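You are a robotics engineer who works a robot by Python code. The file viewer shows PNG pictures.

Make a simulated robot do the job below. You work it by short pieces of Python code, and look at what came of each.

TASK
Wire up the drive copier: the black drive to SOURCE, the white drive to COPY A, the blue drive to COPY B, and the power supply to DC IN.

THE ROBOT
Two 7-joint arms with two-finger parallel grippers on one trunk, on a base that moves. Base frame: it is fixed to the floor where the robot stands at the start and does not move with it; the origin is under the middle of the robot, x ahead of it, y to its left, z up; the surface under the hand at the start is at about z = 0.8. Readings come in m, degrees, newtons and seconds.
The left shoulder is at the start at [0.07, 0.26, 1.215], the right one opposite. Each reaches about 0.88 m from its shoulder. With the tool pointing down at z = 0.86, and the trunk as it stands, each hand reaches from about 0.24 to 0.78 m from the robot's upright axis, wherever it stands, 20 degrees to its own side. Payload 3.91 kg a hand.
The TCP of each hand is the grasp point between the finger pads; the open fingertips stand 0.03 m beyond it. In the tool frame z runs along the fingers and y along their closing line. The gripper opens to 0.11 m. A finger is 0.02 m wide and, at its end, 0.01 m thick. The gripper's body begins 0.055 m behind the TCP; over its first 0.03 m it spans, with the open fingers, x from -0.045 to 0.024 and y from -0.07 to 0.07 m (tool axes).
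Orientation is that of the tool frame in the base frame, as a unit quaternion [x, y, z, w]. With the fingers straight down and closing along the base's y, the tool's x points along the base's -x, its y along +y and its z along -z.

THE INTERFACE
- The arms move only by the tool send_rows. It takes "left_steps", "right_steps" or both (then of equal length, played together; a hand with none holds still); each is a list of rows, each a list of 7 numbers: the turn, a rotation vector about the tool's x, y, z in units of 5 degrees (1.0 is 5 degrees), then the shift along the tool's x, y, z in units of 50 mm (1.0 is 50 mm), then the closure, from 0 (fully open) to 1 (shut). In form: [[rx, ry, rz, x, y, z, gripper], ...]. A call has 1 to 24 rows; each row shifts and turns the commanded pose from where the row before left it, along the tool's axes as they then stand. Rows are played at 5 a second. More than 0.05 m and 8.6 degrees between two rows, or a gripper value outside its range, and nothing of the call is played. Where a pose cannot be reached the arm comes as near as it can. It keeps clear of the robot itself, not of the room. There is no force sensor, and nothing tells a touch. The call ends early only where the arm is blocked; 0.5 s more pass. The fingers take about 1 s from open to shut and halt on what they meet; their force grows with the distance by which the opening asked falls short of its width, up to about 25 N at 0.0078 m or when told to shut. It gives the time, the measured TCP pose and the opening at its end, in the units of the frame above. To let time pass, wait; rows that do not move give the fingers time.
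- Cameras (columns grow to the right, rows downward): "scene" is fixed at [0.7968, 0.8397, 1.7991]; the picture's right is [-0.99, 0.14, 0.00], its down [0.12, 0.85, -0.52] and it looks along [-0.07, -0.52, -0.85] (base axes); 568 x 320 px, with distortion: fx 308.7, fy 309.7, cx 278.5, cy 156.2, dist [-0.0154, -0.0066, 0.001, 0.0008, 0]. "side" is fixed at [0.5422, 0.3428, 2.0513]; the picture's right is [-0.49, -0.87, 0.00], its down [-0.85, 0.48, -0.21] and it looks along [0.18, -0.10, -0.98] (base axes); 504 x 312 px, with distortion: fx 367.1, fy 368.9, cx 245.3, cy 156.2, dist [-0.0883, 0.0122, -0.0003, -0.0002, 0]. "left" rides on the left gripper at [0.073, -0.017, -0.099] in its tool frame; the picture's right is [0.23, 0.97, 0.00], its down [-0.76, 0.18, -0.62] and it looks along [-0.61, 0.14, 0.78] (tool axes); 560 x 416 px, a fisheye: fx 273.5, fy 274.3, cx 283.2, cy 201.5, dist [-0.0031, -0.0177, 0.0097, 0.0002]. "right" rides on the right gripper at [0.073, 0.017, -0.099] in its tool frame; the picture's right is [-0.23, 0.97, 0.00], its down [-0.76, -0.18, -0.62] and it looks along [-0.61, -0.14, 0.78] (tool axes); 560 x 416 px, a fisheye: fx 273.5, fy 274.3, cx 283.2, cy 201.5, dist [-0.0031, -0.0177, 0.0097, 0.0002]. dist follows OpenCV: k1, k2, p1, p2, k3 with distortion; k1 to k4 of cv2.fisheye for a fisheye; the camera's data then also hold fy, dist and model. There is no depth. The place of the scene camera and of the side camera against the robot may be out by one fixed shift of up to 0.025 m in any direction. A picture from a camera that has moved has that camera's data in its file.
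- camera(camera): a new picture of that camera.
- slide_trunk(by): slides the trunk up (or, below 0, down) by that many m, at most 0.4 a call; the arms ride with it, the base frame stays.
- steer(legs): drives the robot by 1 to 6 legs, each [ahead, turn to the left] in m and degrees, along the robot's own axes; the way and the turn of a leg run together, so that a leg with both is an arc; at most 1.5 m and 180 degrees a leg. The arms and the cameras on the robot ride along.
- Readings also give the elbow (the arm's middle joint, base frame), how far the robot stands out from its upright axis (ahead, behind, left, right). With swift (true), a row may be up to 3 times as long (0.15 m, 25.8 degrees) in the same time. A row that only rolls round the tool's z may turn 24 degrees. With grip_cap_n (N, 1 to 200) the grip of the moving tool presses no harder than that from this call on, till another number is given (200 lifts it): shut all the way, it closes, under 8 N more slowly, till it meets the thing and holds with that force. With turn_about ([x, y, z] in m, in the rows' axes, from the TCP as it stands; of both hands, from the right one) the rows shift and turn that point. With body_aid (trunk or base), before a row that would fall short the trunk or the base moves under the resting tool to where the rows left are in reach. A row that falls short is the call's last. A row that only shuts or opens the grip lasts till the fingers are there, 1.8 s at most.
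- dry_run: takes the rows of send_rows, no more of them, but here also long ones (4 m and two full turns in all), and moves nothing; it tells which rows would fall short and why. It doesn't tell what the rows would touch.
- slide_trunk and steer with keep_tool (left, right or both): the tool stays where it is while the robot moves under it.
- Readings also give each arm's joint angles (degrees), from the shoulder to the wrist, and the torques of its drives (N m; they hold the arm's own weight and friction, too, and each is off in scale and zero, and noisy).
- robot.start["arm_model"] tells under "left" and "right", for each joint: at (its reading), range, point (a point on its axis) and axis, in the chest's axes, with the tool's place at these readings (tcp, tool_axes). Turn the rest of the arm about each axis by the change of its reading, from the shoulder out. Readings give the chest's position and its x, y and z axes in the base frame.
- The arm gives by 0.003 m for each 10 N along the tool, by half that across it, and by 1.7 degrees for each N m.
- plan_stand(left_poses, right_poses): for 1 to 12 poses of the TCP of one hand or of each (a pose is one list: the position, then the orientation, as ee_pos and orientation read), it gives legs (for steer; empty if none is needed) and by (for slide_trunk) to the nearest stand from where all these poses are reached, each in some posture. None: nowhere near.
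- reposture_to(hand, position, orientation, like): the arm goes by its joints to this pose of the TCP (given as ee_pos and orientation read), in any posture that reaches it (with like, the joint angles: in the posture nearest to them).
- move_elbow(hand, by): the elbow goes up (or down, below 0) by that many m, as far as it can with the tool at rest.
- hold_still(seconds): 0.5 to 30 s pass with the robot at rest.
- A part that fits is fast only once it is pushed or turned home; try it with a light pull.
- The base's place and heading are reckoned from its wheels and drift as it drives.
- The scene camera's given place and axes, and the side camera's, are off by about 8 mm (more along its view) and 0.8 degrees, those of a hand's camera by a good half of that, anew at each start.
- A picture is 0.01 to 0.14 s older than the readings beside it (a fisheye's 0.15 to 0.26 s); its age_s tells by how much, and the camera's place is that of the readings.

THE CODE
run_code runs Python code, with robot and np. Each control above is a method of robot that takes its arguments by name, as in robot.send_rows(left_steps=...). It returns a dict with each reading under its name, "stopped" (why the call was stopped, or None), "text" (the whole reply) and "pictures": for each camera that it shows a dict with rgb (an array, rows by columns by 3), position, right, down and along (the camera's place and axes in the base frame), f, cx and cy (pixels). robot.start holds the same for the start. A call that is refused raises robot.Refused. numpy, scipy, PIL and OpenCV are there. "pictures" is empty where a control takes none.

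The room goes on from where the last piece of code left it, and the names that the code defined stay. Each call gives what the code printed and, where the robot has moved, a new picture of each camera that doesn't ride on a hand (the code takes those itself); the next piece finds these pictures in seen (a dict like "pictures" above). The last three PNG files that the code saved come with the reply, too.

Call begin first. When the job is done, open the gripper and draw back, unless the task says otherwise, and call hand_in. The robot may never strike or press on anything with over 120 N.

Request:
begin()

```text
The code runs in /workdir/runs/start0.
time_s: 0.0
left_ee_pos: [0.4841, 0.4074, 1.1163]
left_orientation: [0.0, 1.0, -0.001, 0.0]
left_width: 0.1102
left_joint angles: [-32.7, 141.4, 26.0, 107.3, -58.2, 33.6, 143.7]
left_joint torques: [14.91, 8.44, 5.54, -4.73, 0.1, 0.01, 0.25]
left_elbow: [0.2574, 0.4872, 1.4561]
right_ee_pos: [0.3813, -0.057, 1.123]
right_orientation: [0.0, 1.0, 0.0, 0.0]
right_width: 0.1099
right_joint angles: [117.2, 10.5, -85.1, 121.2, -83.6, 27.9, -156.6]
right_joint torques: [20.11, 1.88, 6.35, -2.83, -0.11, 0.05, 0.2]
right_elbow: [0.4049, -0.3004, 1.3884]
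trunk travel left (down, up): [-0.725, 0.215]
robot x, y, heading: [-0.0015, 0.0046, 0.4]
stands out: [0.538, 0.284, 0.568, 0.366]
chest position: [-0.0, 0.0004, 1.2157]
chest axes: [[1.0, 0.0, -0.0002], [0.0, 1.0, -0.0001], [0.0002, 0.0001, 1.0]]
at 0 s; pictures: scene, side
```

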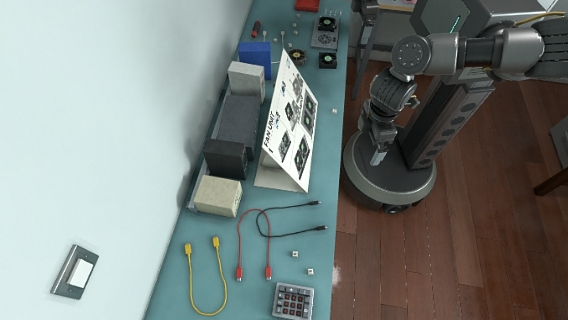

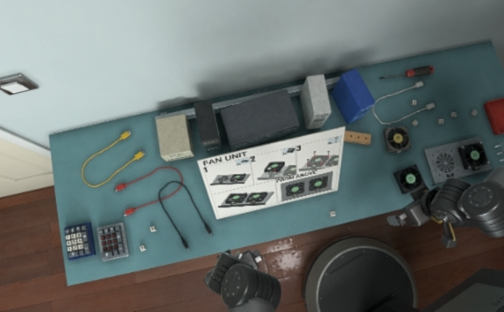

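```python
from PIL import Image
import cv2, json
print(robot.start.keys())
for k,v in robot.start.items():
    if k not in('pictures','text'): print(k, v)
P=robot.start['pictures']
for k,p in P.items():
    print(k,{a:b for a,b in p.items() if a!='rgb'})
def save(rgb,name,s=2,box=None):
    im=Image.fromarray(rgb)
    if box: im=im.crop(box)
    im=im.resize((int(im.width*s),int(im.height*s)),Image.LANCZOS); im.save(name)
save(P['scene']['rgb'],'scene.png',3)
save(P['side']['rgb'],'side.png',3)
```

```text
dict_keys(['stopped', 'text', 'time_s', 'left_ee_pos', 'left_orientation', 'left_width', 'left_joint angles', 'left_joint torques', 'left_elbow', 'right_ee_pos', 'right_orientation', 'right_width', 'right_joint angles', 'right_joint torques', 'right_elbow', 'trunk travel left (down, up)', 'robot x, y, heading', 'stands out', 'chest position', 'chest axes', 'pictures', 'arm_model'])
stopped None
time_s 0.0
left_ee_pos [0.4841, 0.4074, 1.1163]
left_orientation [0.0, 1.0, -0.001, 0.0]
left_width 0.1102
left_joint angles [-32.7, 141.4, 26.0, 107.3, -58.2, 33.6, 143.7]
left_joint torques [14.91, 8.44, 5.54, -4.73, 0.1, 0.01, 0.25]
left_elbow [0.2574, 0.4872, 1.4561]
right_ee_pos [0.3813, -0.057, 1.123]
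right_orientation [0.0, 1.0, 0.0, 0.0]
right_width 0.1099
right_joint angles [117.2, 10.5, -85.1, 121.2, -83.6, 27.9, -156.6]
right_joint torques [20.11, 1.88, 6.35, -2.83, -0.11, 0.05, 0.2]
right_elbow [0.4049, -0.3004, 1.3884]
trunk travel left (down, up) [-0.725, 0.215]
robot x, y, heading [-0.0015, 0.0046, 0.4]
stands out [0.538, 0.284, 0.568, 0.366]
chest position [-0.0, 0.0004, 1.2157]
chest axes [[1.0, 0.0, -0.0002], [0.0, 1.0, -0.0001], [0.0002, 0.0001, 1.0]]
arm_model {'left': {'at': [-32.7, 141.42, 26.01, 107.27, -58.19, 33.56, 143.7], 'range': [[-66.0, 170.0], [-23.0, 147.0], [-147.0, 147.0], [2.0, 144.0], [-84.0, 84.0], [-115.0, 115.0], [-172.0, 172.0]], 'point': [[0.0698, 0.1876, 0.0001], [0.0698, 0.26, 0.0001], [0.1177, 0.3307, 0.0748], [0.2576, 0.4853, 0.2412], [0.4497, 0.3816, 0.1564], [0.4842, 0.407, 0.0918], [0.4842, 0.407, 0.0368]], 'axis': [[0.0, -1.0, -0.0001], [0.8416, 0.0001, -0.5401], [-0.4222, -0.6234, -0.6581], [0.0664, 0.7027, -0.7084], [-0.6716, -0.4936, -0.5526], [-0.5921, 0.8059, -0.0002], [0.0002, 0.0003, 1.0]], 'slides': [False, False, False, False, False, False, False], 'tcp': [0.4842, 0.4069, -0.0982], 'tool_axes': [[-1.0, -0.0002, 0.0002], [-0.0002, 1.0, -0.0003], [-0.0002, -0.0003, -1.0]]}, 'right': {'at': [117.24, 10.52, -85.11, 121.23, -83.65, 27.86, -156.56], 'range': [[-66.0, 170.0], [-23.0, 147.0], [-147.0, 147.0], [2.0, 144.0], [-84.0, 84.0], [-115.0, 115.0], [-172.0, 172.0]], 'point': [[0.0698, -0.188, 0.0001], [0.0698, -0.2603, 0.0], [0.169, -0.2811, 0.0511], [0.4044, -0.2991, 0.1753], [0.3487, -0.0718, 0.1673], [0.3819, -0.0573, 0.0987], [0.3819, -0.0573, 0.0437]], 'axis': [[0.0, -1.0, -0.0001], [0.4578, 0.0001, -0.889], [0.8741, -0.1827, 0.4501], [-0.47, -0.084, 0.8786], [0.8111, 0.3516, 0.4675], [-0.398, 0.9174, 0.0007], [0.0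, 0.0007, -1.0]], 'slides': [False, False, False, False, False, False, False], 'tcp': [0.3819, -0.0572, -0.0913], 'tool_axes': [[-1.0, -0.0003, 0.0], [-0.0003, 1.0, 0.0007], [0.0, 0.0007, -1.0]]}}
scene {'position': array([0.7968, 0.8397, 1.7991]), 'right': array([-0.9906,  0.1369,  0.    ]), 'down': array([ 0.1168,  0.8451, -0.5217]), 'along': array([-0.0714, -0.5168, -0.8531]), 'f': 308.7, 'cx': 278.5, 'cy': 156.2, 'fy': 309.7, 'dist': array([-0.0154, -0.0066,  0.001 ,  0.0008,  0.    ]), 'model': 'radial', 'age_s': 0.024}
right {'position': array([ 0.3087, -0.0406,  1.2223]), 'right': array([0.2273, 0.9738, 0.002 ]), 'down': array([ 0.7617, -0.1791,  0.6227]), 'along': array([ 0.6068, -0.14  , -0.7824]), 'f': 273.5, 'cx': 283.2, 'cy': 201.5, 'fy': 274.3, 'dist': array([-0.0031, -0.0177,  0.0097,  0.0002]), 'model': 'fisheye', 'age_s': 0.256}
left {'position': array([0.4117, 0.3908, 1.2161]), 'right': array([-2.275e-01,  9.738e-01,  7.000e-04]), 'down': array([0.7617, 0.1775, 0.6231]), 'along': array([ 0.6067,  0.1423, -0.7822]), 'f': 273.5, 'cx': 283.2, 'cy': 201.5, 'fy': 274.3, 'dist': array([-0.0031, -0.0177,  0.0097,  0.0002]), 'model': 'fisheye', 'age_s': 0.257}
side {'position': array([0.5422, 0.3428, 2.0513]), 'right': array([-0.4948, -0.869 ,  0.    ]), 'down': array([-0.8506,  0.4842, -0.2051]), 'along': array([ 0.1782, -0.1015, -0.9787]), 'f': 367.1, 'cx': 245.3, 'cy': 156.2, 'fy': 368.9, 'dist': array([-0.0883,  0.0122, -0.0003, -0.0002,  0.    ]), 'model': 'radial', 'age_s': 0.047}
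at 0 s; pictures: scene.png, side.png
```

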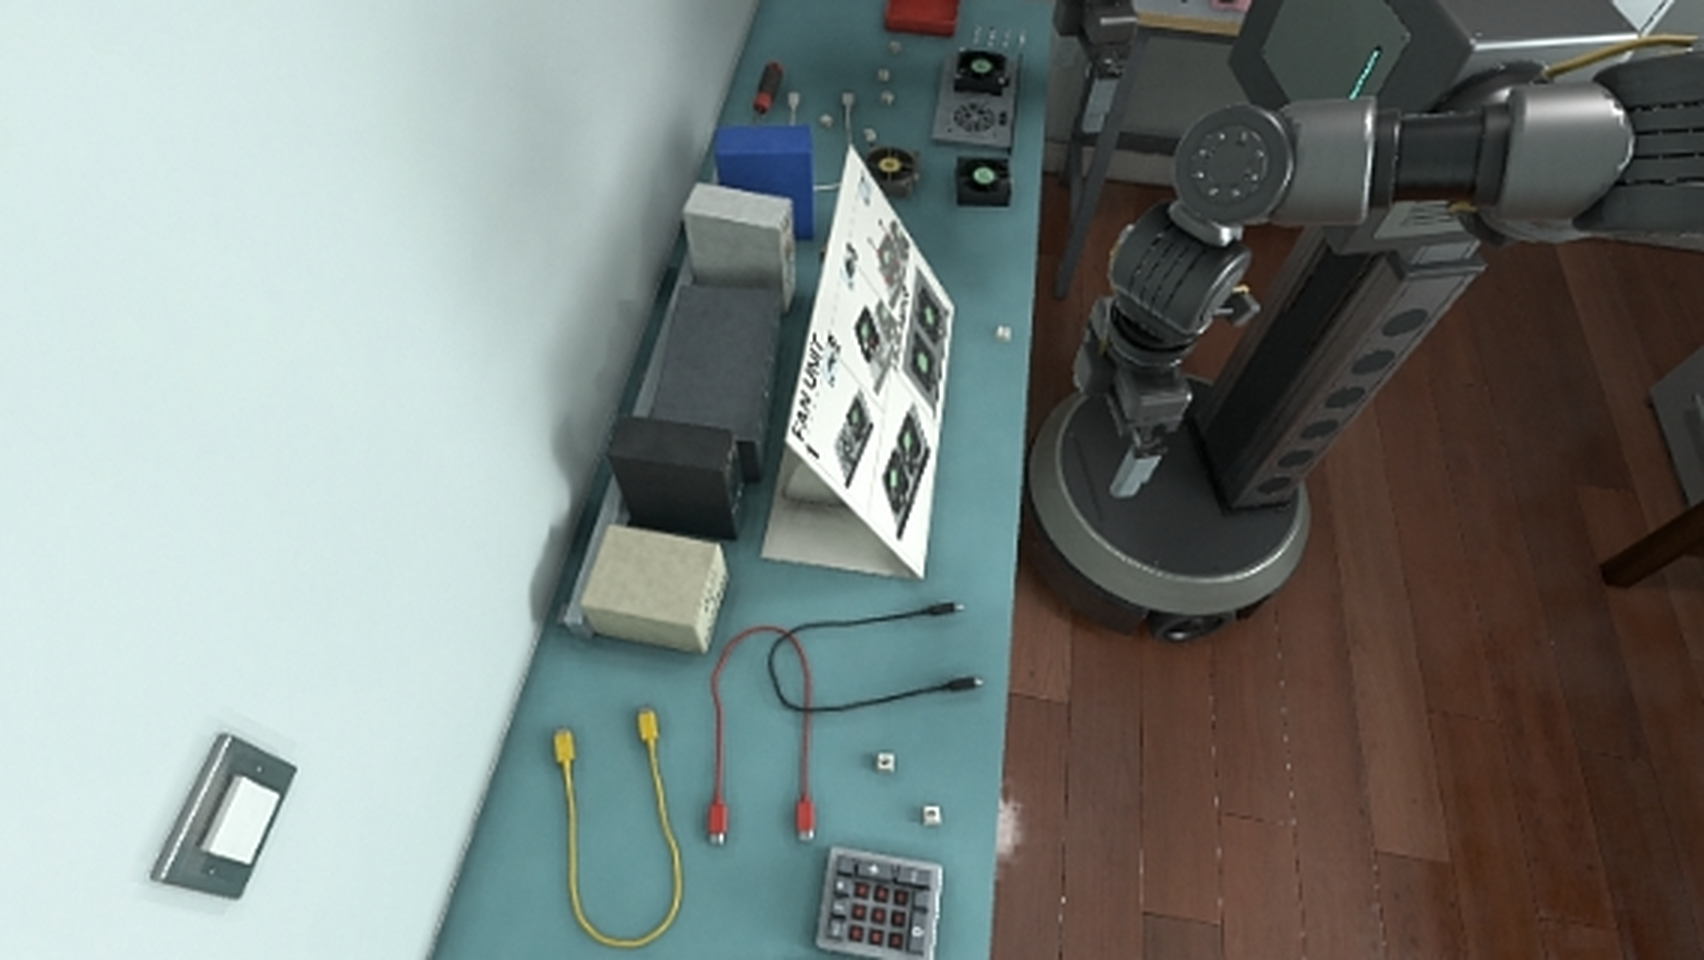

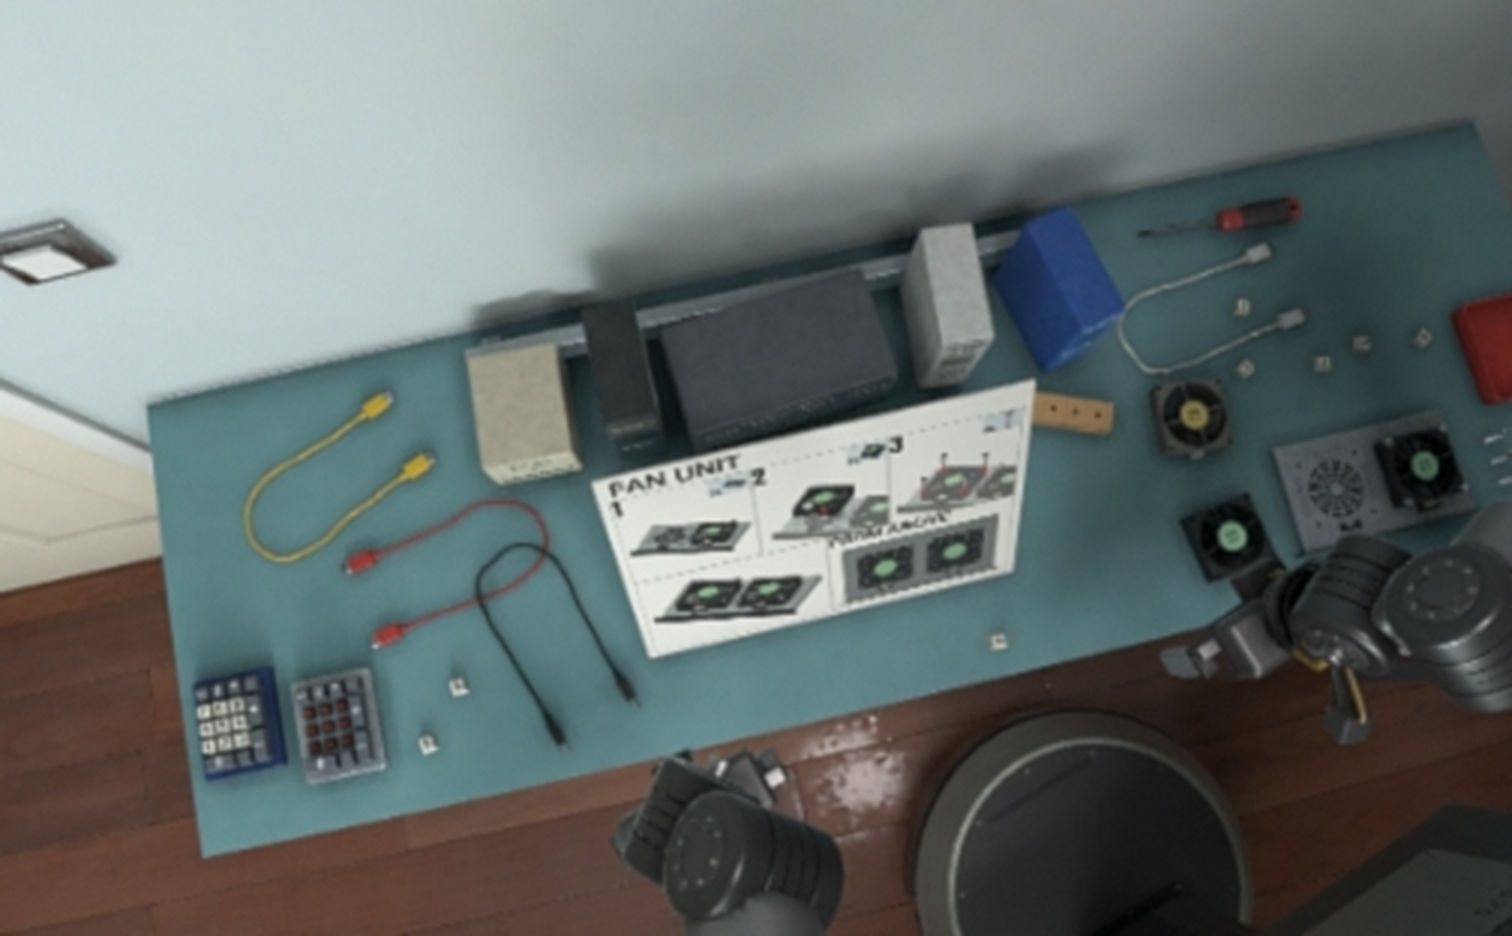

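```python
save(P['left']['rgb'],'left.png',2.5)
save(P['right']['rgb'],'right.png',2.5)
print(robot.start['text'])
```

```text
time_s: 0.0
left_ee_pos: [0.4841, 0.4074, 1.1163]
left_orientation: [0.0, 1.0, -0.001, 0.0]
left_width: 0.1102
left_joint angles: [-32.7, 141.4, 26.0, 107.3, -58.2, 33.6, 143.7]
left_joint torques: [14.91, 8.44, 5.54, -4.73, 0.1, 0.01, 0.25]
left_elbow: [0.2574, 0.4872, 1.4561]
right_ee_pos: [0.3813, -0.057, 1.123]
right_orientation: [0.0, 1.0, 0.0, 0.0]
right_width: 0.1099
right_joint angles: [117.2, 10.5, -85.1, 121.2, -83.6, 27.9, -156.6]
right_joint torques: [20.11, 1.88, 6.35, -2.83, -0.11, 0.05, 0.2]
right_elbow: [0.4049, -0.3004, 1.3884]
trunk travel left (down, up): [-0.725, 0.215]
robot x, y, heading: [-0.0015, 0.0046, 0.4]
stands out: [0.538, 0.284, 0.568, 0.366]
chest position: [-0.0, 0.0004, 1.2157]
chest axes: [[1.0, 0.0, -0.0002], [0.0, 1.0, -0.0001], [0.0002, 0.0001, 1.0]]
at 0 s; pictures: left.png, right.png
```

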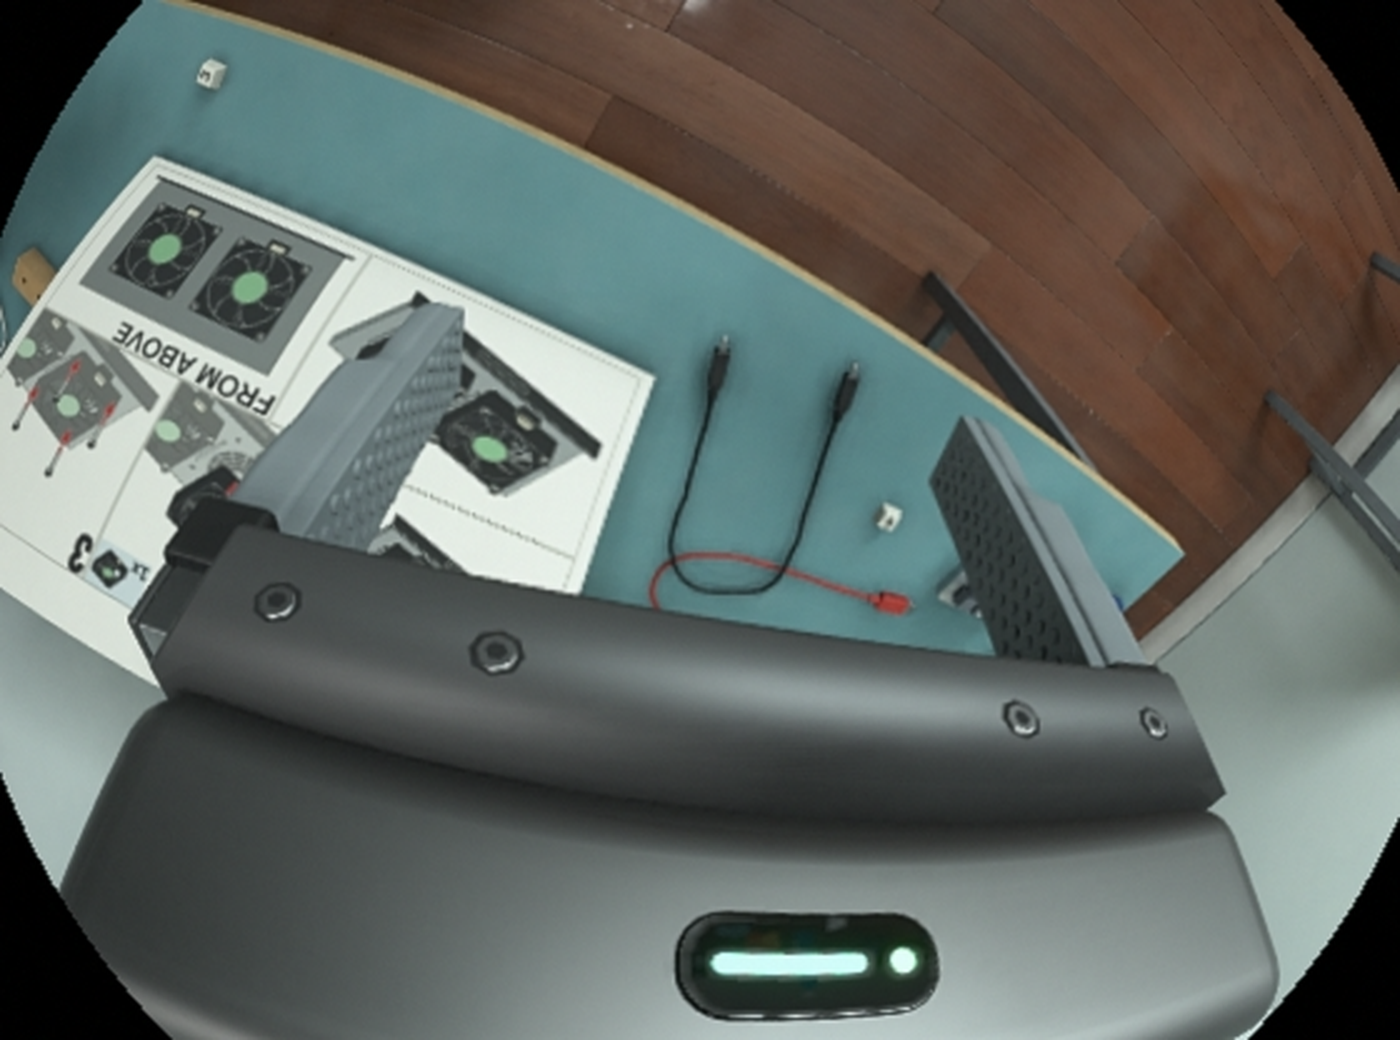

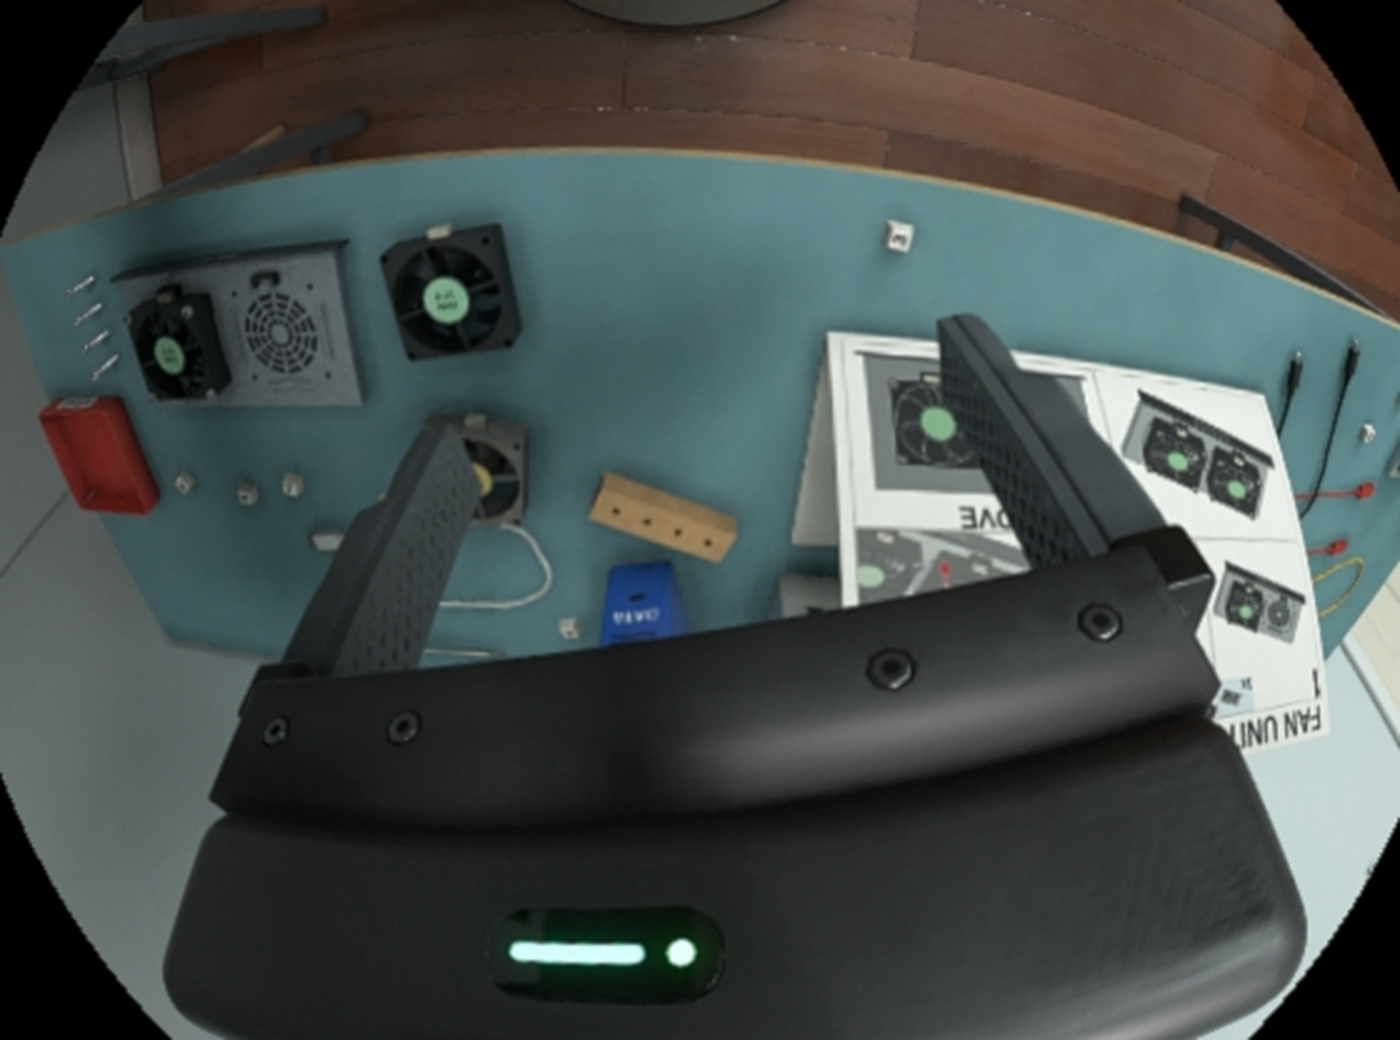

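```python
from scipy.spatial.transform import Rotation as Rot
from PIL import ImageDraw
def camR(p): return np.stack([p['right'],p['down'],p['along']],1)
def Kmat(p): return np.array([[p['f'],0,p['cx']],[0,p.get('fy',p['f']),p['cy']],[0,0,1.]])
def proj(p,X):
    X=np.atleast_2d(np.asarray(X,float))
    c=(X-p['position'])@camR(p)
    d=np.asarray(p['dist'])
    if p['model']=='fisheye':
        r=np.hypot(c[:,0],c[:,1]); th=np.arctan2(r,c[:,2])
        thd=th*(1+d[0]*th**2+d[1]*th**4+d[2]*th**6+d[3]*th**8)
        s=thd/np.maximum(r,1e-12)
        x=c[:,0]*s;y=c[:,1]*s
        bad=th>1.45
    else:
        x=c[:,0]/c[:,2];y=c[:,1]/c[:,2];r2=x*x+y*y
        bad=(c[:,2]<=0)|(r2>1.5)
        k=1+d[0]*r2+d[1]*r2*r2+d[4]*r2**3
        x,y=x*k+2*d[2]*x*y+d[3]*(r2+2*x*x), y*k+d[2]*(r2+2*y*y)+2*d[3]*x*y
    uv=np.stack([p['f']*x+p['cx'],p['fy']*y+p['cy']],1)
    uv[bad]=-1e4
    return uv
def ray(p,uv):
    uv=np.asarray(uv,float).reshape(-1,2)
    d=np.asarray(p['dist'],float)
    if p['model']=='fisheye':
        x=(uv[:,0]-p['cx'])/p['f'];y=(uv[:,1]-p['cy'])/p['fy']
        thd=np.hypot(x,y);th=thd.copy()
        for i in range(20):
            th=thd/(1+d[0]*th**2+d[1]*th**4+d[2]*th**6+d[3]*th**8)
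        s=np.sin(th)/np.maximum(thd,1e-12)
        c=np.stack([x*s,y*s,np.cos(th)],1)
    else:
        n=cv2.undistortPoints(uv.reshape(-1,1,2),Kmat(p),d).reshape(-1,2)
        c=np.c_[n,np.ones(len(n))];c/=np.linalg.norm(c,axis=1)[:,None]
    return c@camR(p).T
def onz(p,uv,z):
    r=ray(p,uv);t=(z-p['position'][2])/r[:,2]
    return np.squeeze(p['position']+t[:,None]*r)
def onplane(p,uv,P0,n):
    r=ray(p,uv);n=np.asarray(n,float);t=((np.asarray(P0)-p['position'])@n)/(r@n)
    return np.squeeze(p['position']+t[:,None]*r)
def tri(obs):
    A=np.zeros((3,3));b=np.zeros(3)
    for p,uv in obs:
        r=ray(p,uv)[0];M=np.eye(3)-np.outer(r,r);A+=M;b+=M@p['position']
    X=np.linalg.solve(A,b)
    return X,[np.round(proj(p,X)[0]-np.asarray(uv),1) for p,uv in obs]
def planeview(p,O,ex,ey,W,H,res):
    # pixel (i,j) -> O+ex*i*res+ey*j*res
    ii,jj=np.meshgrid(np.arange(W),np.arange(H))
    X=np.asarray(O)+ii.reshape(-1,1)*res*np.asarray(ex)+jj.reshape(-1,1)*res*np.asarray(ey)
    uv=proj(p,X).astype(np.float32)
    return cv2.remap(p['rgb'],uv[:,0].reshape(H,W),uv[:,1].reshape(H,W),cv2.INTER_CUBIC)
def topview(p,x0,x1,y0,y1,z,res,name,grid=0.05):
    # up = +x, right = -y
    W=int((y1-y0)/res);H=int((x1-x0)/res)
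    im=Image.fromarray(planeview(p,[x1,y1,z],[0,-1,0],[-1,0,0],W,H,res))
    if grid:
        dr=ImageDraw.Draw(im,'RGBA')
        for x in np.arange(np.ceil(x0/grid)*grid,x1,grid):
            j=(x1-x)/res;dr.line([(0,j),(W,j)],fill=(255,255,0,60));dr.text((2,j),'%.2f'%x,fill=(255,255,0,255))
        for y in np.arange(np.ceil(y0/grid)*grid,y1,grid):
            i=(y1-y)/res;dr.line([(i,0),(i,H)],fill=(255,255,0,60));dr.text((i,2),'%.2f'%y,fill=(255,255,0,255))
    if name: im.save(name)
    return im
S0=P['scene'];D0=P['side'];L0=P['left'];R0=P['right']
# keycap near card
print(tri([(S0,(1003/3-.33,332/3-.33)),(D0,(998/3-.33,641/3-.33)),(L0,(210/2.5-.3,74/2.5-.3)),(R0,(899/2.5-.3,236/2.5-.3))]))
print(tri([(L0,(210/2.5-.3,74/2.5-.3)),(R0,(899/2.5-.3,236/2.5-.3))]))
for nm,obs in dict(cardFL=[(S0,(922/3,576/3)),(D0,(650/3,657/3)),(L0,(654/2.5,376/2.5)),(R0,(1262/2.5,393/2.5))],
 cardFR=[(S0,(953/3,307/3)),(D0,(1013/3,571/3)),(L0,(156/2.5,157/2.5)),(R0,(828/2.5,332/2.5))],
 cardTL=[(S0,(785/3,441/3)),(D0,(591/3,481/3)),(R0,(1329/2.5,733/2.5))],
 cardTR=[(S0,(851/3,146/3)),(D0,(1035/3,380/3))]).items():
    print(nm,tri(obs))
topview(D0,0.2,1.2,-0.6,1.2,0.8,0.001,'top.png',0.1)
```

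```text
(array([0.45203934, 0.05206907, 0.80075335]), [array([0.7, 1.3]), array([ 0.5, -0.2]), array([-1.8,  0.7]), array([0. , 1.1])])
(array([0.45150557, 0.05316379, 0.796748  ]), [array([-0. ,  0.1]), array([ 0., -0.])])
cardFL (array([0.63128617, 0.4011969 , 0.80057287]), [array([0.6, 1.4]), array([ 0.5, -0.5]), array([-1.9, -1.7]), array([0.9, 1.7])])
cardFR (array([ 0.5111839 , -0.00376536,  0.79958772]), [array([0.3, 0.8]), array([-0.4, -0.5]), array([-1.6, -0.3]), array([-0.1,  0.2])])
cardTL (array([0.77775857, 0.35926096, 1.06057066]), [array([0.4, 1.1]), array([ 0.8, -0.2]), array([-0. ,  1.2])])
cardTR (array([ 0.65628547, -0.0445718 ,  1.06536061]), [array([-0. , -0.1]), array([-0. ,  0.1])])
at 0 s; pictures: top.png
```

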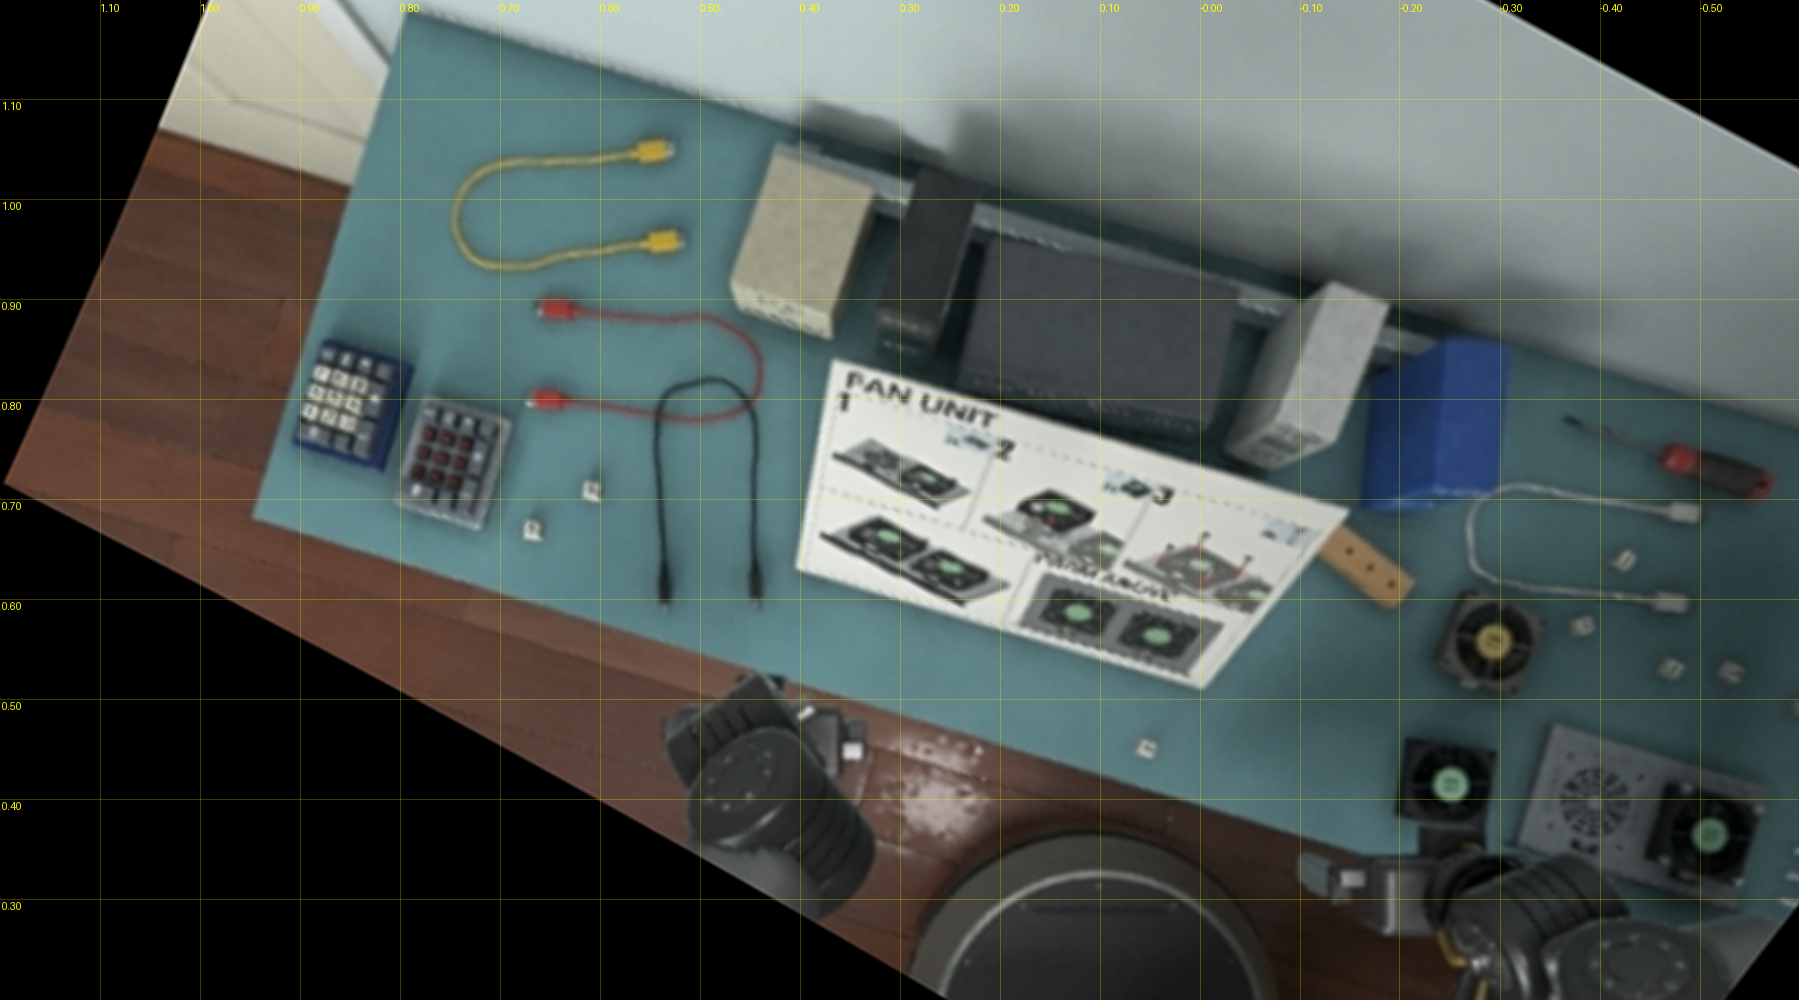

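```python
import time
ANG=np.radians(-16.6)
RB=Rot.from_euler('z',ANG).as_matrix()   # bench->base
def B(u,v=None,z=None):
    a=np.array([u,v,z],float) if v is not None else np.asarray(u,float)
    return a@RB.T
def toB(X): return np.asarray(X,float)@RB
np.set_printoptions(precision=4,suppress=True,linewidth=160)
ST=dict(robot.start)
GRIP={'left':0.0,'right':0.0}
def upd(r):
    for k,v in r.items():
        if k not in ('pictures',): ST[k]=v
    return r
def pose(h): return np.array(ST[h+'_ee_pos'],float),Rot.from_quat(ST[h+'_orientation']).as_matrix()
def mkrows(p0,R0_,p1,R1,g,step=0.03,ang=7.0,n=None):
    rv=Rot.from_matrix(R0_.T@R1).as_rotvec()
    if n is None: n=int(max(1,np.ceil(np.linalg.norm(p1-p0)/step-1e-9),np.ceil(np.degrees(np.linalg.norm(rv))/ang-1e-9)))
    rows=[];R=R0_.copy();dR=Rot.from_rotvec(rv/n).as_matrix()
    for i in range(n):
        rows.append(list(np.degrees(rv/n)/5)+list(R.T@((p1-p0)/n)/0.05)+[float(g)])
        R=R@dR
    return [[float(x) for x in r] for r in rows]
def show(h):
    p,R=pose(h)
    print(h,'B',toB(p),'z',toB(R[:,2]),'x',toB(R[:,0]),'w',ST[h+'_width'],'q',ST[h+'_joint angles'],'elbowB',toB(ST[h+'_elbow']))
def send(h,rows,**kw):
    r=None
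    for i in range(0,len(rows),24):
        r=upd(robot.send_rows(**{h+'_steps':rows[i:i+24]},**kw))
        if r['stopped']:
            print('STOPPED',r['stopped']);break
    return r
for nm,uv in dict(rearL=(762/3,557/3)).items(): print(nm,toB(onz(S0,uv,0.8)))
print('rearR',toB(onz(R0,(793/2.5,543/2.5),0.8)))
for X in ([0.6313,0.4012,.8],[0.5112,-0.0038,.8],[0.7778,0.3593,1.06],[0.6563,-0.0446,1.065]): print(toB(X))
p,R=pose('left')
rows=mkrows(p,R,p+[0,0.05,0.08],R@Rot.from_euler('z',20,degrees=True).as_matrix(),0)
print(robot.dry_run(left_steps=rows)['text'])
r=send('left',rows);print(r['text']);print(p+[0,0.05,0.08], r['pictures'].keys())
```

```text
rearL [0.6846 0.5638 0.8   ]
rearR [0.6803 0.1436 0.8   ]
[0.4904 0.5648 0.8   ]
[0.491  0.1424 0.8   ]
[0.6427 0.5665 1.06  ]
[0.6417 0.1448 1.065 ]
every row is in reach
time_s: 1.4
left_ee_pos: [0.4837, 0.4567, 1.1969]
left_orientation: [0.174, 0.985, -0.001, 0.001]
left_width: 0.1102
left_joint angles: [-26.0, 142.3, 23.5, 95.1, -69.9, 43.7, 106.5]
left_joint torques: [13.23, 10.62, 4.81, -5.0, 0.18, -0.05, 0.26]
left_elbow: [0.2292, 0.4845, 1.4767]
right_ee_pos: [0.3813, -0.0568, 1.1229]
right_orientation: [0.0, 1.0, 0.0, 0.0]
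right_width: 0.1099
right_joint angles: [117.2, 10.5, -85.1, 121.2, -83.7, 27.9, -156.6]
right_joint torques: [19.24, 1.88, 5.7, -3.16, -0.15, 0.07, 0.22]
right_elbow: [0.4049, -0.3004, 1.3884]
left joints allow a turn about the tool's z of: [280.0, -70.0]
trunk travel left (down, up): [-0.725, 0.215]
robot x, y, heading: [-0.0015, 0.0046, 0.4]
stands out: [0.537, 0.284, 0.563, 0.366]
chest position: [-0.0002, 0.0004, 1.2155]
chest axes: [[1.0, 0.0, 0.0], [0.0, 1.0, -0.0002], [0.0, 0.0002, 1.0]]
[0.4841 0.4574 1.1963] dict_keys([])
at 1 s; pictures: scene, side
```

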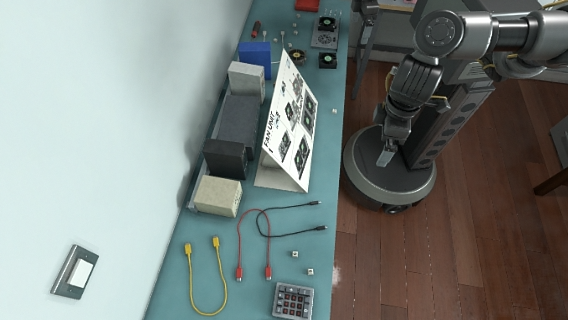

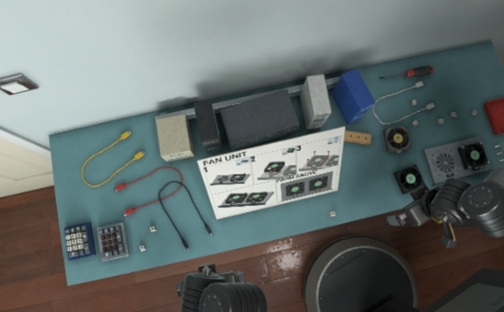

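```python
RD=np.diag([-1.,1,-1])
def ori(yaw=0,tilt=0,spin=0,roll=0):
    # bench-frame: tilt>0 fingers lean toward +u (before yaw); spin about tool z; returns base-frame matrix
    return RB@Rot.from_euler('z',yaw,degrees=True).as_matrix()@Rot.from_euler('x',roll,degrees=True).as_matrix()@Rot.from_euler('y',-tilt,degrees=True).as_matrix()@RD@Rot.from_euler('z',spin,degrees=True).as_matrix()
def goto(h,pB,R=None,g=None,step=0.03,ang=7.0,dry=True,quiet=False,**kw):
    p0,R0_=pose(h)
    p1=B(pB) if pB is not None else p0
    if R is None: R=R0_
    if g is None: g=GRIP[h]
    rows=mkrows(p0,R0_,p1,R,g,step,ang)
    if dry:
        t=robot.dry_run(**{h+'_steps':mkrows(p0,R0_,p1,R,g,n=min(24,len(rows)))})['text']
        if 'every row is in reach' not in t:
            print('DRY:',t); raise RuntimeError('unreachable')
    GRIP[h]=g
    r=send(h,rows,**kw)
    p,Rm=pose(h)
    e=np.linalg.norm(p-p1);ea=np.degrees(Rot.from_matrix(Rm.T@R).magnitude())
    if not quiet or e>0.003: print(h,'at',toB(p),'err mm %.1f deg %.2f'%(e*1e3,ea),'w',ST[h+'_width'],'q',ST[h+'_joint angles'])
    if r['stopped']: raise RuntimeError('stopped')
    return r
PICS={}
def cam(c,name=None,s=2.5,rot=False,box=None):
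    r=robot.camera(camera=c);p=r['pictures'][c];upd(r)
    if c in('left','right'):
        p['tcp'],p['Rt']=pose(c); p['w']=ST[c+'_width']
    if name:
        PICS[name]=p
        if s: save(p['rgb'],name+'.png',s,box)
    return p
def pinview(p,target,fov,name=None,W=1100,H=800,up=(0,0,1)):
    # virtual upright pinhole view toward target (base)
    a=np.asarray(target,float)-p['position'];a/=np.linalg.norm(a)
    r=np.cross(a,up);r/=np.linalg.norm(r);d=np.cross(a,r)
    f=W/2/np.tan(np.radians(fov/2))
    img=planeview(p,p['position']+a-r*W/2/f-d*H/2/f,r,d,W,H,1/f)
    q=dict(position=p['position'],right=r,down=d,along=a,f=f,fy=f,cx=W/2,cy=H/2,dist=np.zeros(5),model='radial',rgb=img)
    if name: Image.fromarray(img).save(name+'.png');PICS[name]=q
    return q
goto('left',[0.50,0.70,1.15],ori(-55,20))
goto('left',[0.52,0.70,1.00],ori(-55,25))
time.sleep(0.4)
p=cam('left','a1')
pinview(p,B(0.68,0.5,0.85),80,'a1v');
```

```text
DRY: left hand would fall short: row 6, 7, 8 (row 6: joint 2 at its end (1 is at the shoulder); short by 0.02 m and 5.0 degrees; another posture of the arm reaches the last pose; with body_aid the robot looks for a place from which the rows are in reach)
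Traceback (most recent call last):
  File "code5", line 41, in <module>
    goto('left',[0.50,0.70,1.15],ori(-55,20))
    ~~~~^^^^^^^^^^^^^^^^^^^^^^^^^^^^^^^^^^^^^
  File "code5", line 15, in goto
    print('DRY:',t); raise RuntimeError('unreachable')
                     ^^^^^^^^^^^^^^^^^^^^^^^^^^^^^^^^^
RuntimeError: unreachable
at 1 s; pictures: scene, side
```

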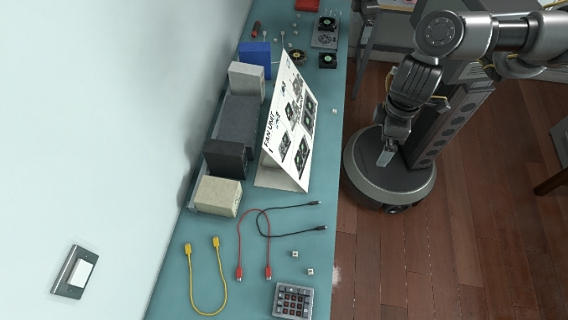

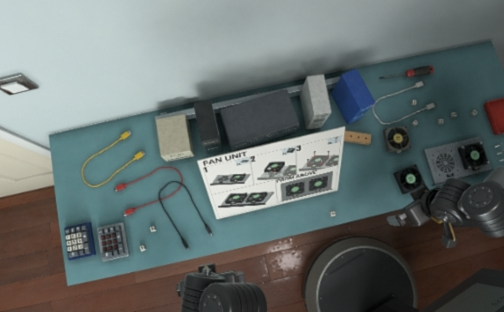

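```python
from scipy.optimize import least_squares
AM=robot.start['arm_model']
def chest(): return np.array(ST['chest position'],float),np.array(ST['chest axes'],float).T
def _rod(a,t):
    K=np.array([[0,-a[2],a[1]],[a[2],0,-a[0]],[-a[1],a[0],0]]);return np.eye(3)+np.sin(t)*K+(1-np.cos(t))*K@K
_AM={h:dict(at=np.array(AM[h]['at']),pt=np.array(AM[h]['point']),ax=np.array([np.array(a)/np.linalg.norm(a) for a in AM[h]['axis']]),tcp=np.array(AM[h]['tcp']),Rt=np.array(AM[h]['tool_axes']).T,rg=np.array(AM[h]['range'])) for h in AM}
def fk(h,q,ch=None):
    m=_AM[h];c,C=ch if ch is not None else chest()
    R=C.copy();t=c.copy();pts=[];axs=[]
    for i in range(7):
        pts.append(R@m['pt'][i]+t);axs.append(R@m['ax'][i])
        Ri=_rod(m['ax'][i],np.radians(q[i]-m['at'][i]))
        t=t+R@(m['pt'][i]-Ri@m['pt'][i]);R=R@Ri
    return R@m['tcp']+t,R@m['Rt'],np.array(pts),np.array(axs)
def ik(h,p,R,q0,ch=None,margin=4,it=60,wq=0.0):
    m=_AM[h];lo=m['rg'][:,0]+margin;hi=m['rg'][:,1]-margin
    q=np.clip(np.array(q0,float),lo,hi)
    for k in range(it):
        pp,RR,pts,axs=fk(h,q,ch)
        e=np.r_[p-pp,0.3*Rot.from_matrix(R@RR.T).as_rotvec()]
        if np.linalg.norm(e)<1e-4: break
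        J=np.vstack([np.cross(axs,pp-pts).T,0.3*axs.T])
        act=np.ones(7)
        for _ in range(3):
            Ja=J*act;dq=Ja.T@np.linalg.solve(Ja@Ja.T+1e-4*np.eye(6),e)
            bad=((q<=lo+1e-6)&(dq<0))|((q>=hi-1e-6)&(dq>0))
            if not bad.any(): break
            act[bad]=0
        dq=np.degrees(dq);dq*=min(1,20/max(1e-9,abs(dq).max()))
        q=np.clip(q+dq,lo,hi)
    return q,np.linalg.norm(e)
def iks(h,p,R,ch=None,n=30,seed=0):
    rng=np.random.default_rng(seed);m=_AM[h];out=[]
    for i in range(n):
        q,e=ik(h,p,R,rng.uniform(m['rg'][:,0],m['rg'][:,1]),ch)
        if e<1e-3:
            mg=min((q-m['rg'][:,0]).min(),(m['rg'][:,1]-q).min())
            out.append((mg,q,fk(h,q,ch)[2]))
    out.sort(key=lambda a:-a[0]);return out
for h in('left','right'):
    a=fk(h,ST[h+'_joint angles']);print(a[0],pose(h)[0]);print(a[2])
def chB(u,v,z,yaw=0): return B(u,v,z),RB@Rot.from_euler('z',yaw,degrees=True).as_matrix()
ch=chB(0.1,0.38,1.2157)
for h,pB,R in [('left',[0.66,0.45,0.84],ori(0,30)),('right',[0.66,0.25,0.84],ori(0,30)),('left',[0.66,0.45,0.84],ori(0,45,180)),('left',[0.52,0.70,1.00],ori(-55,25))]:
    print(h,pB)
    for mg,q,pts in iks(h,B(pB),R,ch)[:6]: print('  ',round(mg),np.round(q),toB(pts[3]))
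```

```text
[0.4838 0.4573 1.1976] [0.4837 0.4567 1.1969]
[[0.0696 0.188  1.2156]
 [0.0696 0.2604 1.2155]
 [0.1089 0.3297 1.2963]
 [0.2297 0.482  1.479 ]
 [0.4511 0.4144 1.4436]
 [0.4831 0.4575 1.3876]
 [0.4833 0.4575 1.3326]]
[ 0.3816 -0.0569  1.1241] [ 0.3813 -0.0568  1.1229]
[[ 0.0696 -0.1876  1.2156]
 [ 0.0696 -0.2599  1.2156]
 [ 0.1688 -0.2807  1.2666]
 [ 0.4043 -0.2985  1.3906]
 [ 0.3486 -0.0712  1.3827]
 [ 0.3818 -0.0568  1.3141]
 [ 0.3818 -0.0568  1.2591]]
left [0.66, 0.45, 0.84]
   19 [ 25.   4. -39. 101.   0. -96.  39.] [0.3544 0.645  0.8841]
   19 [ 26.   4. -40. 101.   3. -96.  37.] [0.3553 0.6462 0.8846]
   4 [ 102.   -6. -143.  100.  -41.  -25. -167.] [0.5413 0.582  1.2688]
   4 [ 102.   -6. -143.  100.  -41.  -25. -167.] [0.5412 0.5819 1.2689]
   4 [ 102.   -6. -143.  100.  -41.  -25. -167.] [0.5412 0.5819 1.2689]
   4 [ 72.  12. -91.  94. -80. -47. 168.] [0.5286 0.6878 1.1011]
right [0.66, 0.25, 0.84]
   19 [ 24.   9. -41. 105.  31. -96.  11.] [0.3459 0.0807 0.8817]
   18 [ 20.  -4.  -9. 104. -50. -97.  58.] [0.3278 0.1493 0.8718]
   7 [ 75.  21. -95. 101. -75. -45. 165.] [0.521  0.014  1.1174]
   4 [ 70.  21. -87. 100. -80. -48. 163.] [0.5121 0.0116 1.0921]
   4 [  79.   20. -102.  101.  -70.  -43.  168.] [0.5279 0.0189 1.1396]
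   4 [  79.   20. -102.  101.  -70.  -43.  168.] [0.5281 0.0192 1.1405]
left [0.66, 0.45, 0.84]
   30 [ 38.  17. -59. 104. -36. -85. -84.] [0.4116 0.7242 0.9355]
   30 [  37.   18.  -69.  105.   16.  -85. -126.] [0.4006 0.7284 0.9276]
   30 [  37.   18.  -65.  105.   -1.  -85. -113.] [0.4014 0.7316 0.9292]
   18 [  90.   -0. -129.  102.  -61.  -51.   15.] [0.5483 0.615  1.1987]
   10 [ 45.  14. -59. 100. -74. -83. -46.] [0.4451 0.7032 0.9621]
   7 [ 18. -10. -41.  99.  77. -65. 139.] [0.3067 0.5525 0.8726]
left [0.52, 0.7, 1.0]
   10 [-39. 124.  21. 134. -31.   0.  99.] [0.3329 0.9459 1.3705]
   10 [-41. 122.  26. 134. -35.   0.  99.] [0.3299 0.9539 1.3572]
   10 [-44. 119.  32. 134. -40.   0.  99.] [0.3267 0.9631 1.3389]
   10 [ 97.  71. -93. 134. -67.   1. 100.] [0.3239 0.9865 1.234 ]
   10 [ 95.  71. -90. 134. -68.   1. 100.] [0.3243 0.9866 1.2299]
   6 [132.   3. 141. 134.  51.   0.  97.] [0.4669 0.6817 1.4485]
at 1 s; pictures: none, as the robot has not moved
```

```python
print(toB(onz(S0,(1605/3,575/3),0)),toB(onz(S0,(1650/3,395/3),0)))
r=upd(robot.slide_trunk(by=0.1))
r=upd(robot.steer(legs=[[0,73],[0.38,0],[0,-90]]));print(r['text'])
show('left');show('right');print(toB([ST['robot x, y, heading'][0],ST['robot x, y, heading'][1],0]))
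```

```text
[-0.9877 -0.0436  0.    ] [-1.235  -0.5648  0.    ]
time_s: 12.8
left_ee_pos: [0.6934, 0.6777, 1.2956]
left_orientation: [0.302, 0.953, 0.0, 0.003]
left_width: 0.1102
left_joint angles: [-26.3, 142.0, 24.4, 95.0, -70.9, 43.4, 106.3]
left_joint torques: [14.58, 10.0, 5.34, -4.95, 0.21, -0.01, 0.21]
left_elbow: [0.4565, 0.7649, 1.5777]
right_ee_pos: [0.4623, 0.208, 1.2233]
right_orientation: [0.132, 0.991, 0.0, 0.0]
right_width: 0.1099
right_joint angles: [117.3, 10.6, -85.1, 121.1, -83.7, 27.9, -156.8]
right_joint torques: [19.42, 1.9, 6.08, -3.6, -0.13, 0.12, 0.16]
right_elbow: [0.4181, -0.0301, 1.4888]
trunk travel left (down, up): [-0.824, 0.116]
robot x, y, heading: [0.1042, 0.3652, -15.1]
stands out: [0.537, 0.284, 0.565, 0.366]
chest position: [0.108, 0.3628, 1.314]
chest axes: [[0.9653, -0.261, 0.0], [0.261, 0.9653, -0.0007], [0.0002, 0.0007, 1.0]]
left B [0.4709 0.8476 1.2956] z [ 0.006  -0.0001 -1.    ] x [-0.9479  0.3184 -0.0057] w 0.1102 q [-26.3, 142.0, 24.4, 95.0, -70.9, 43.4, 106.3] elbowB [0.219  0.8634 1.5777]
right B [0.3836 0.3314 1.2233] z [ 0.  0. -1.] x [-0.9997 -0.0249  0.    ] w 0.1099 q [117.3, 10.6, -85.1, 121.1, -83.7, 27.9, -156.8] elbowB [0.4093 0.0906 1.4888]
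[-0.0045  0.3797  0.    ]
at 13 s; pictures: scene, side
```

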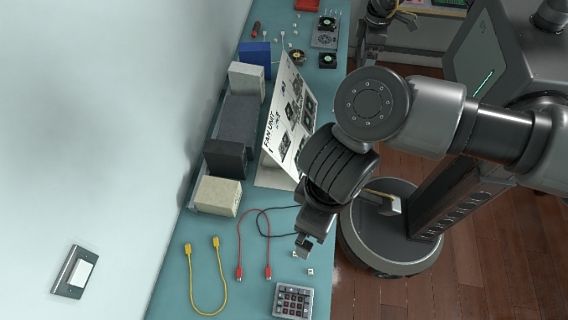

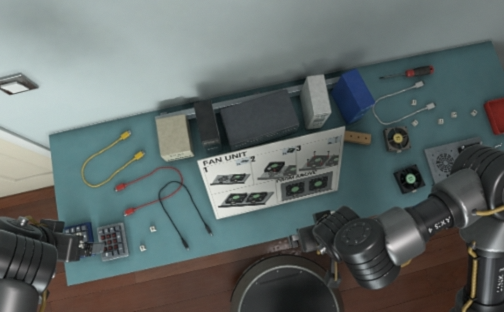

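```python
goto('left',[0.54,0.72,1.15],ori(-55,20))
goto('left',[0.54,0.70,1.00],ori(-55,25))
time.sleep(0.4)
p=cam('left','a1')
pinview(p,B(0.68,0.5,0.85),80,'a1v');show('left')
```

```text
left at [0.5407 0.72   1.1511] err mm 1.3 deg 0.23 w 0.1102 q [-47.5, 136.1, 35.6, 106.0, -39.5, 22.1, 95.1]
left at [0.5402 0.7    0.999 ] err mm 1.0 deg 0.52 w 0.1102 q [-66.1, 138.2, 29.5, 104.8, -18.8, 6.4, 92.8]
left B [0.5402 0.7    0.999 ] z [ 0.2405 -0.338  -0.9099] x [-0.5226  0.7448 -0.4149] w 0.1102 q [-66.1, 138.2, 29.5, 104.8, -18.8, 6.4, 92.8] elbowB [0.3332 0.8895 1.4052]
at 16 s; pictures: scene, side, a1.png, a1v.png
```

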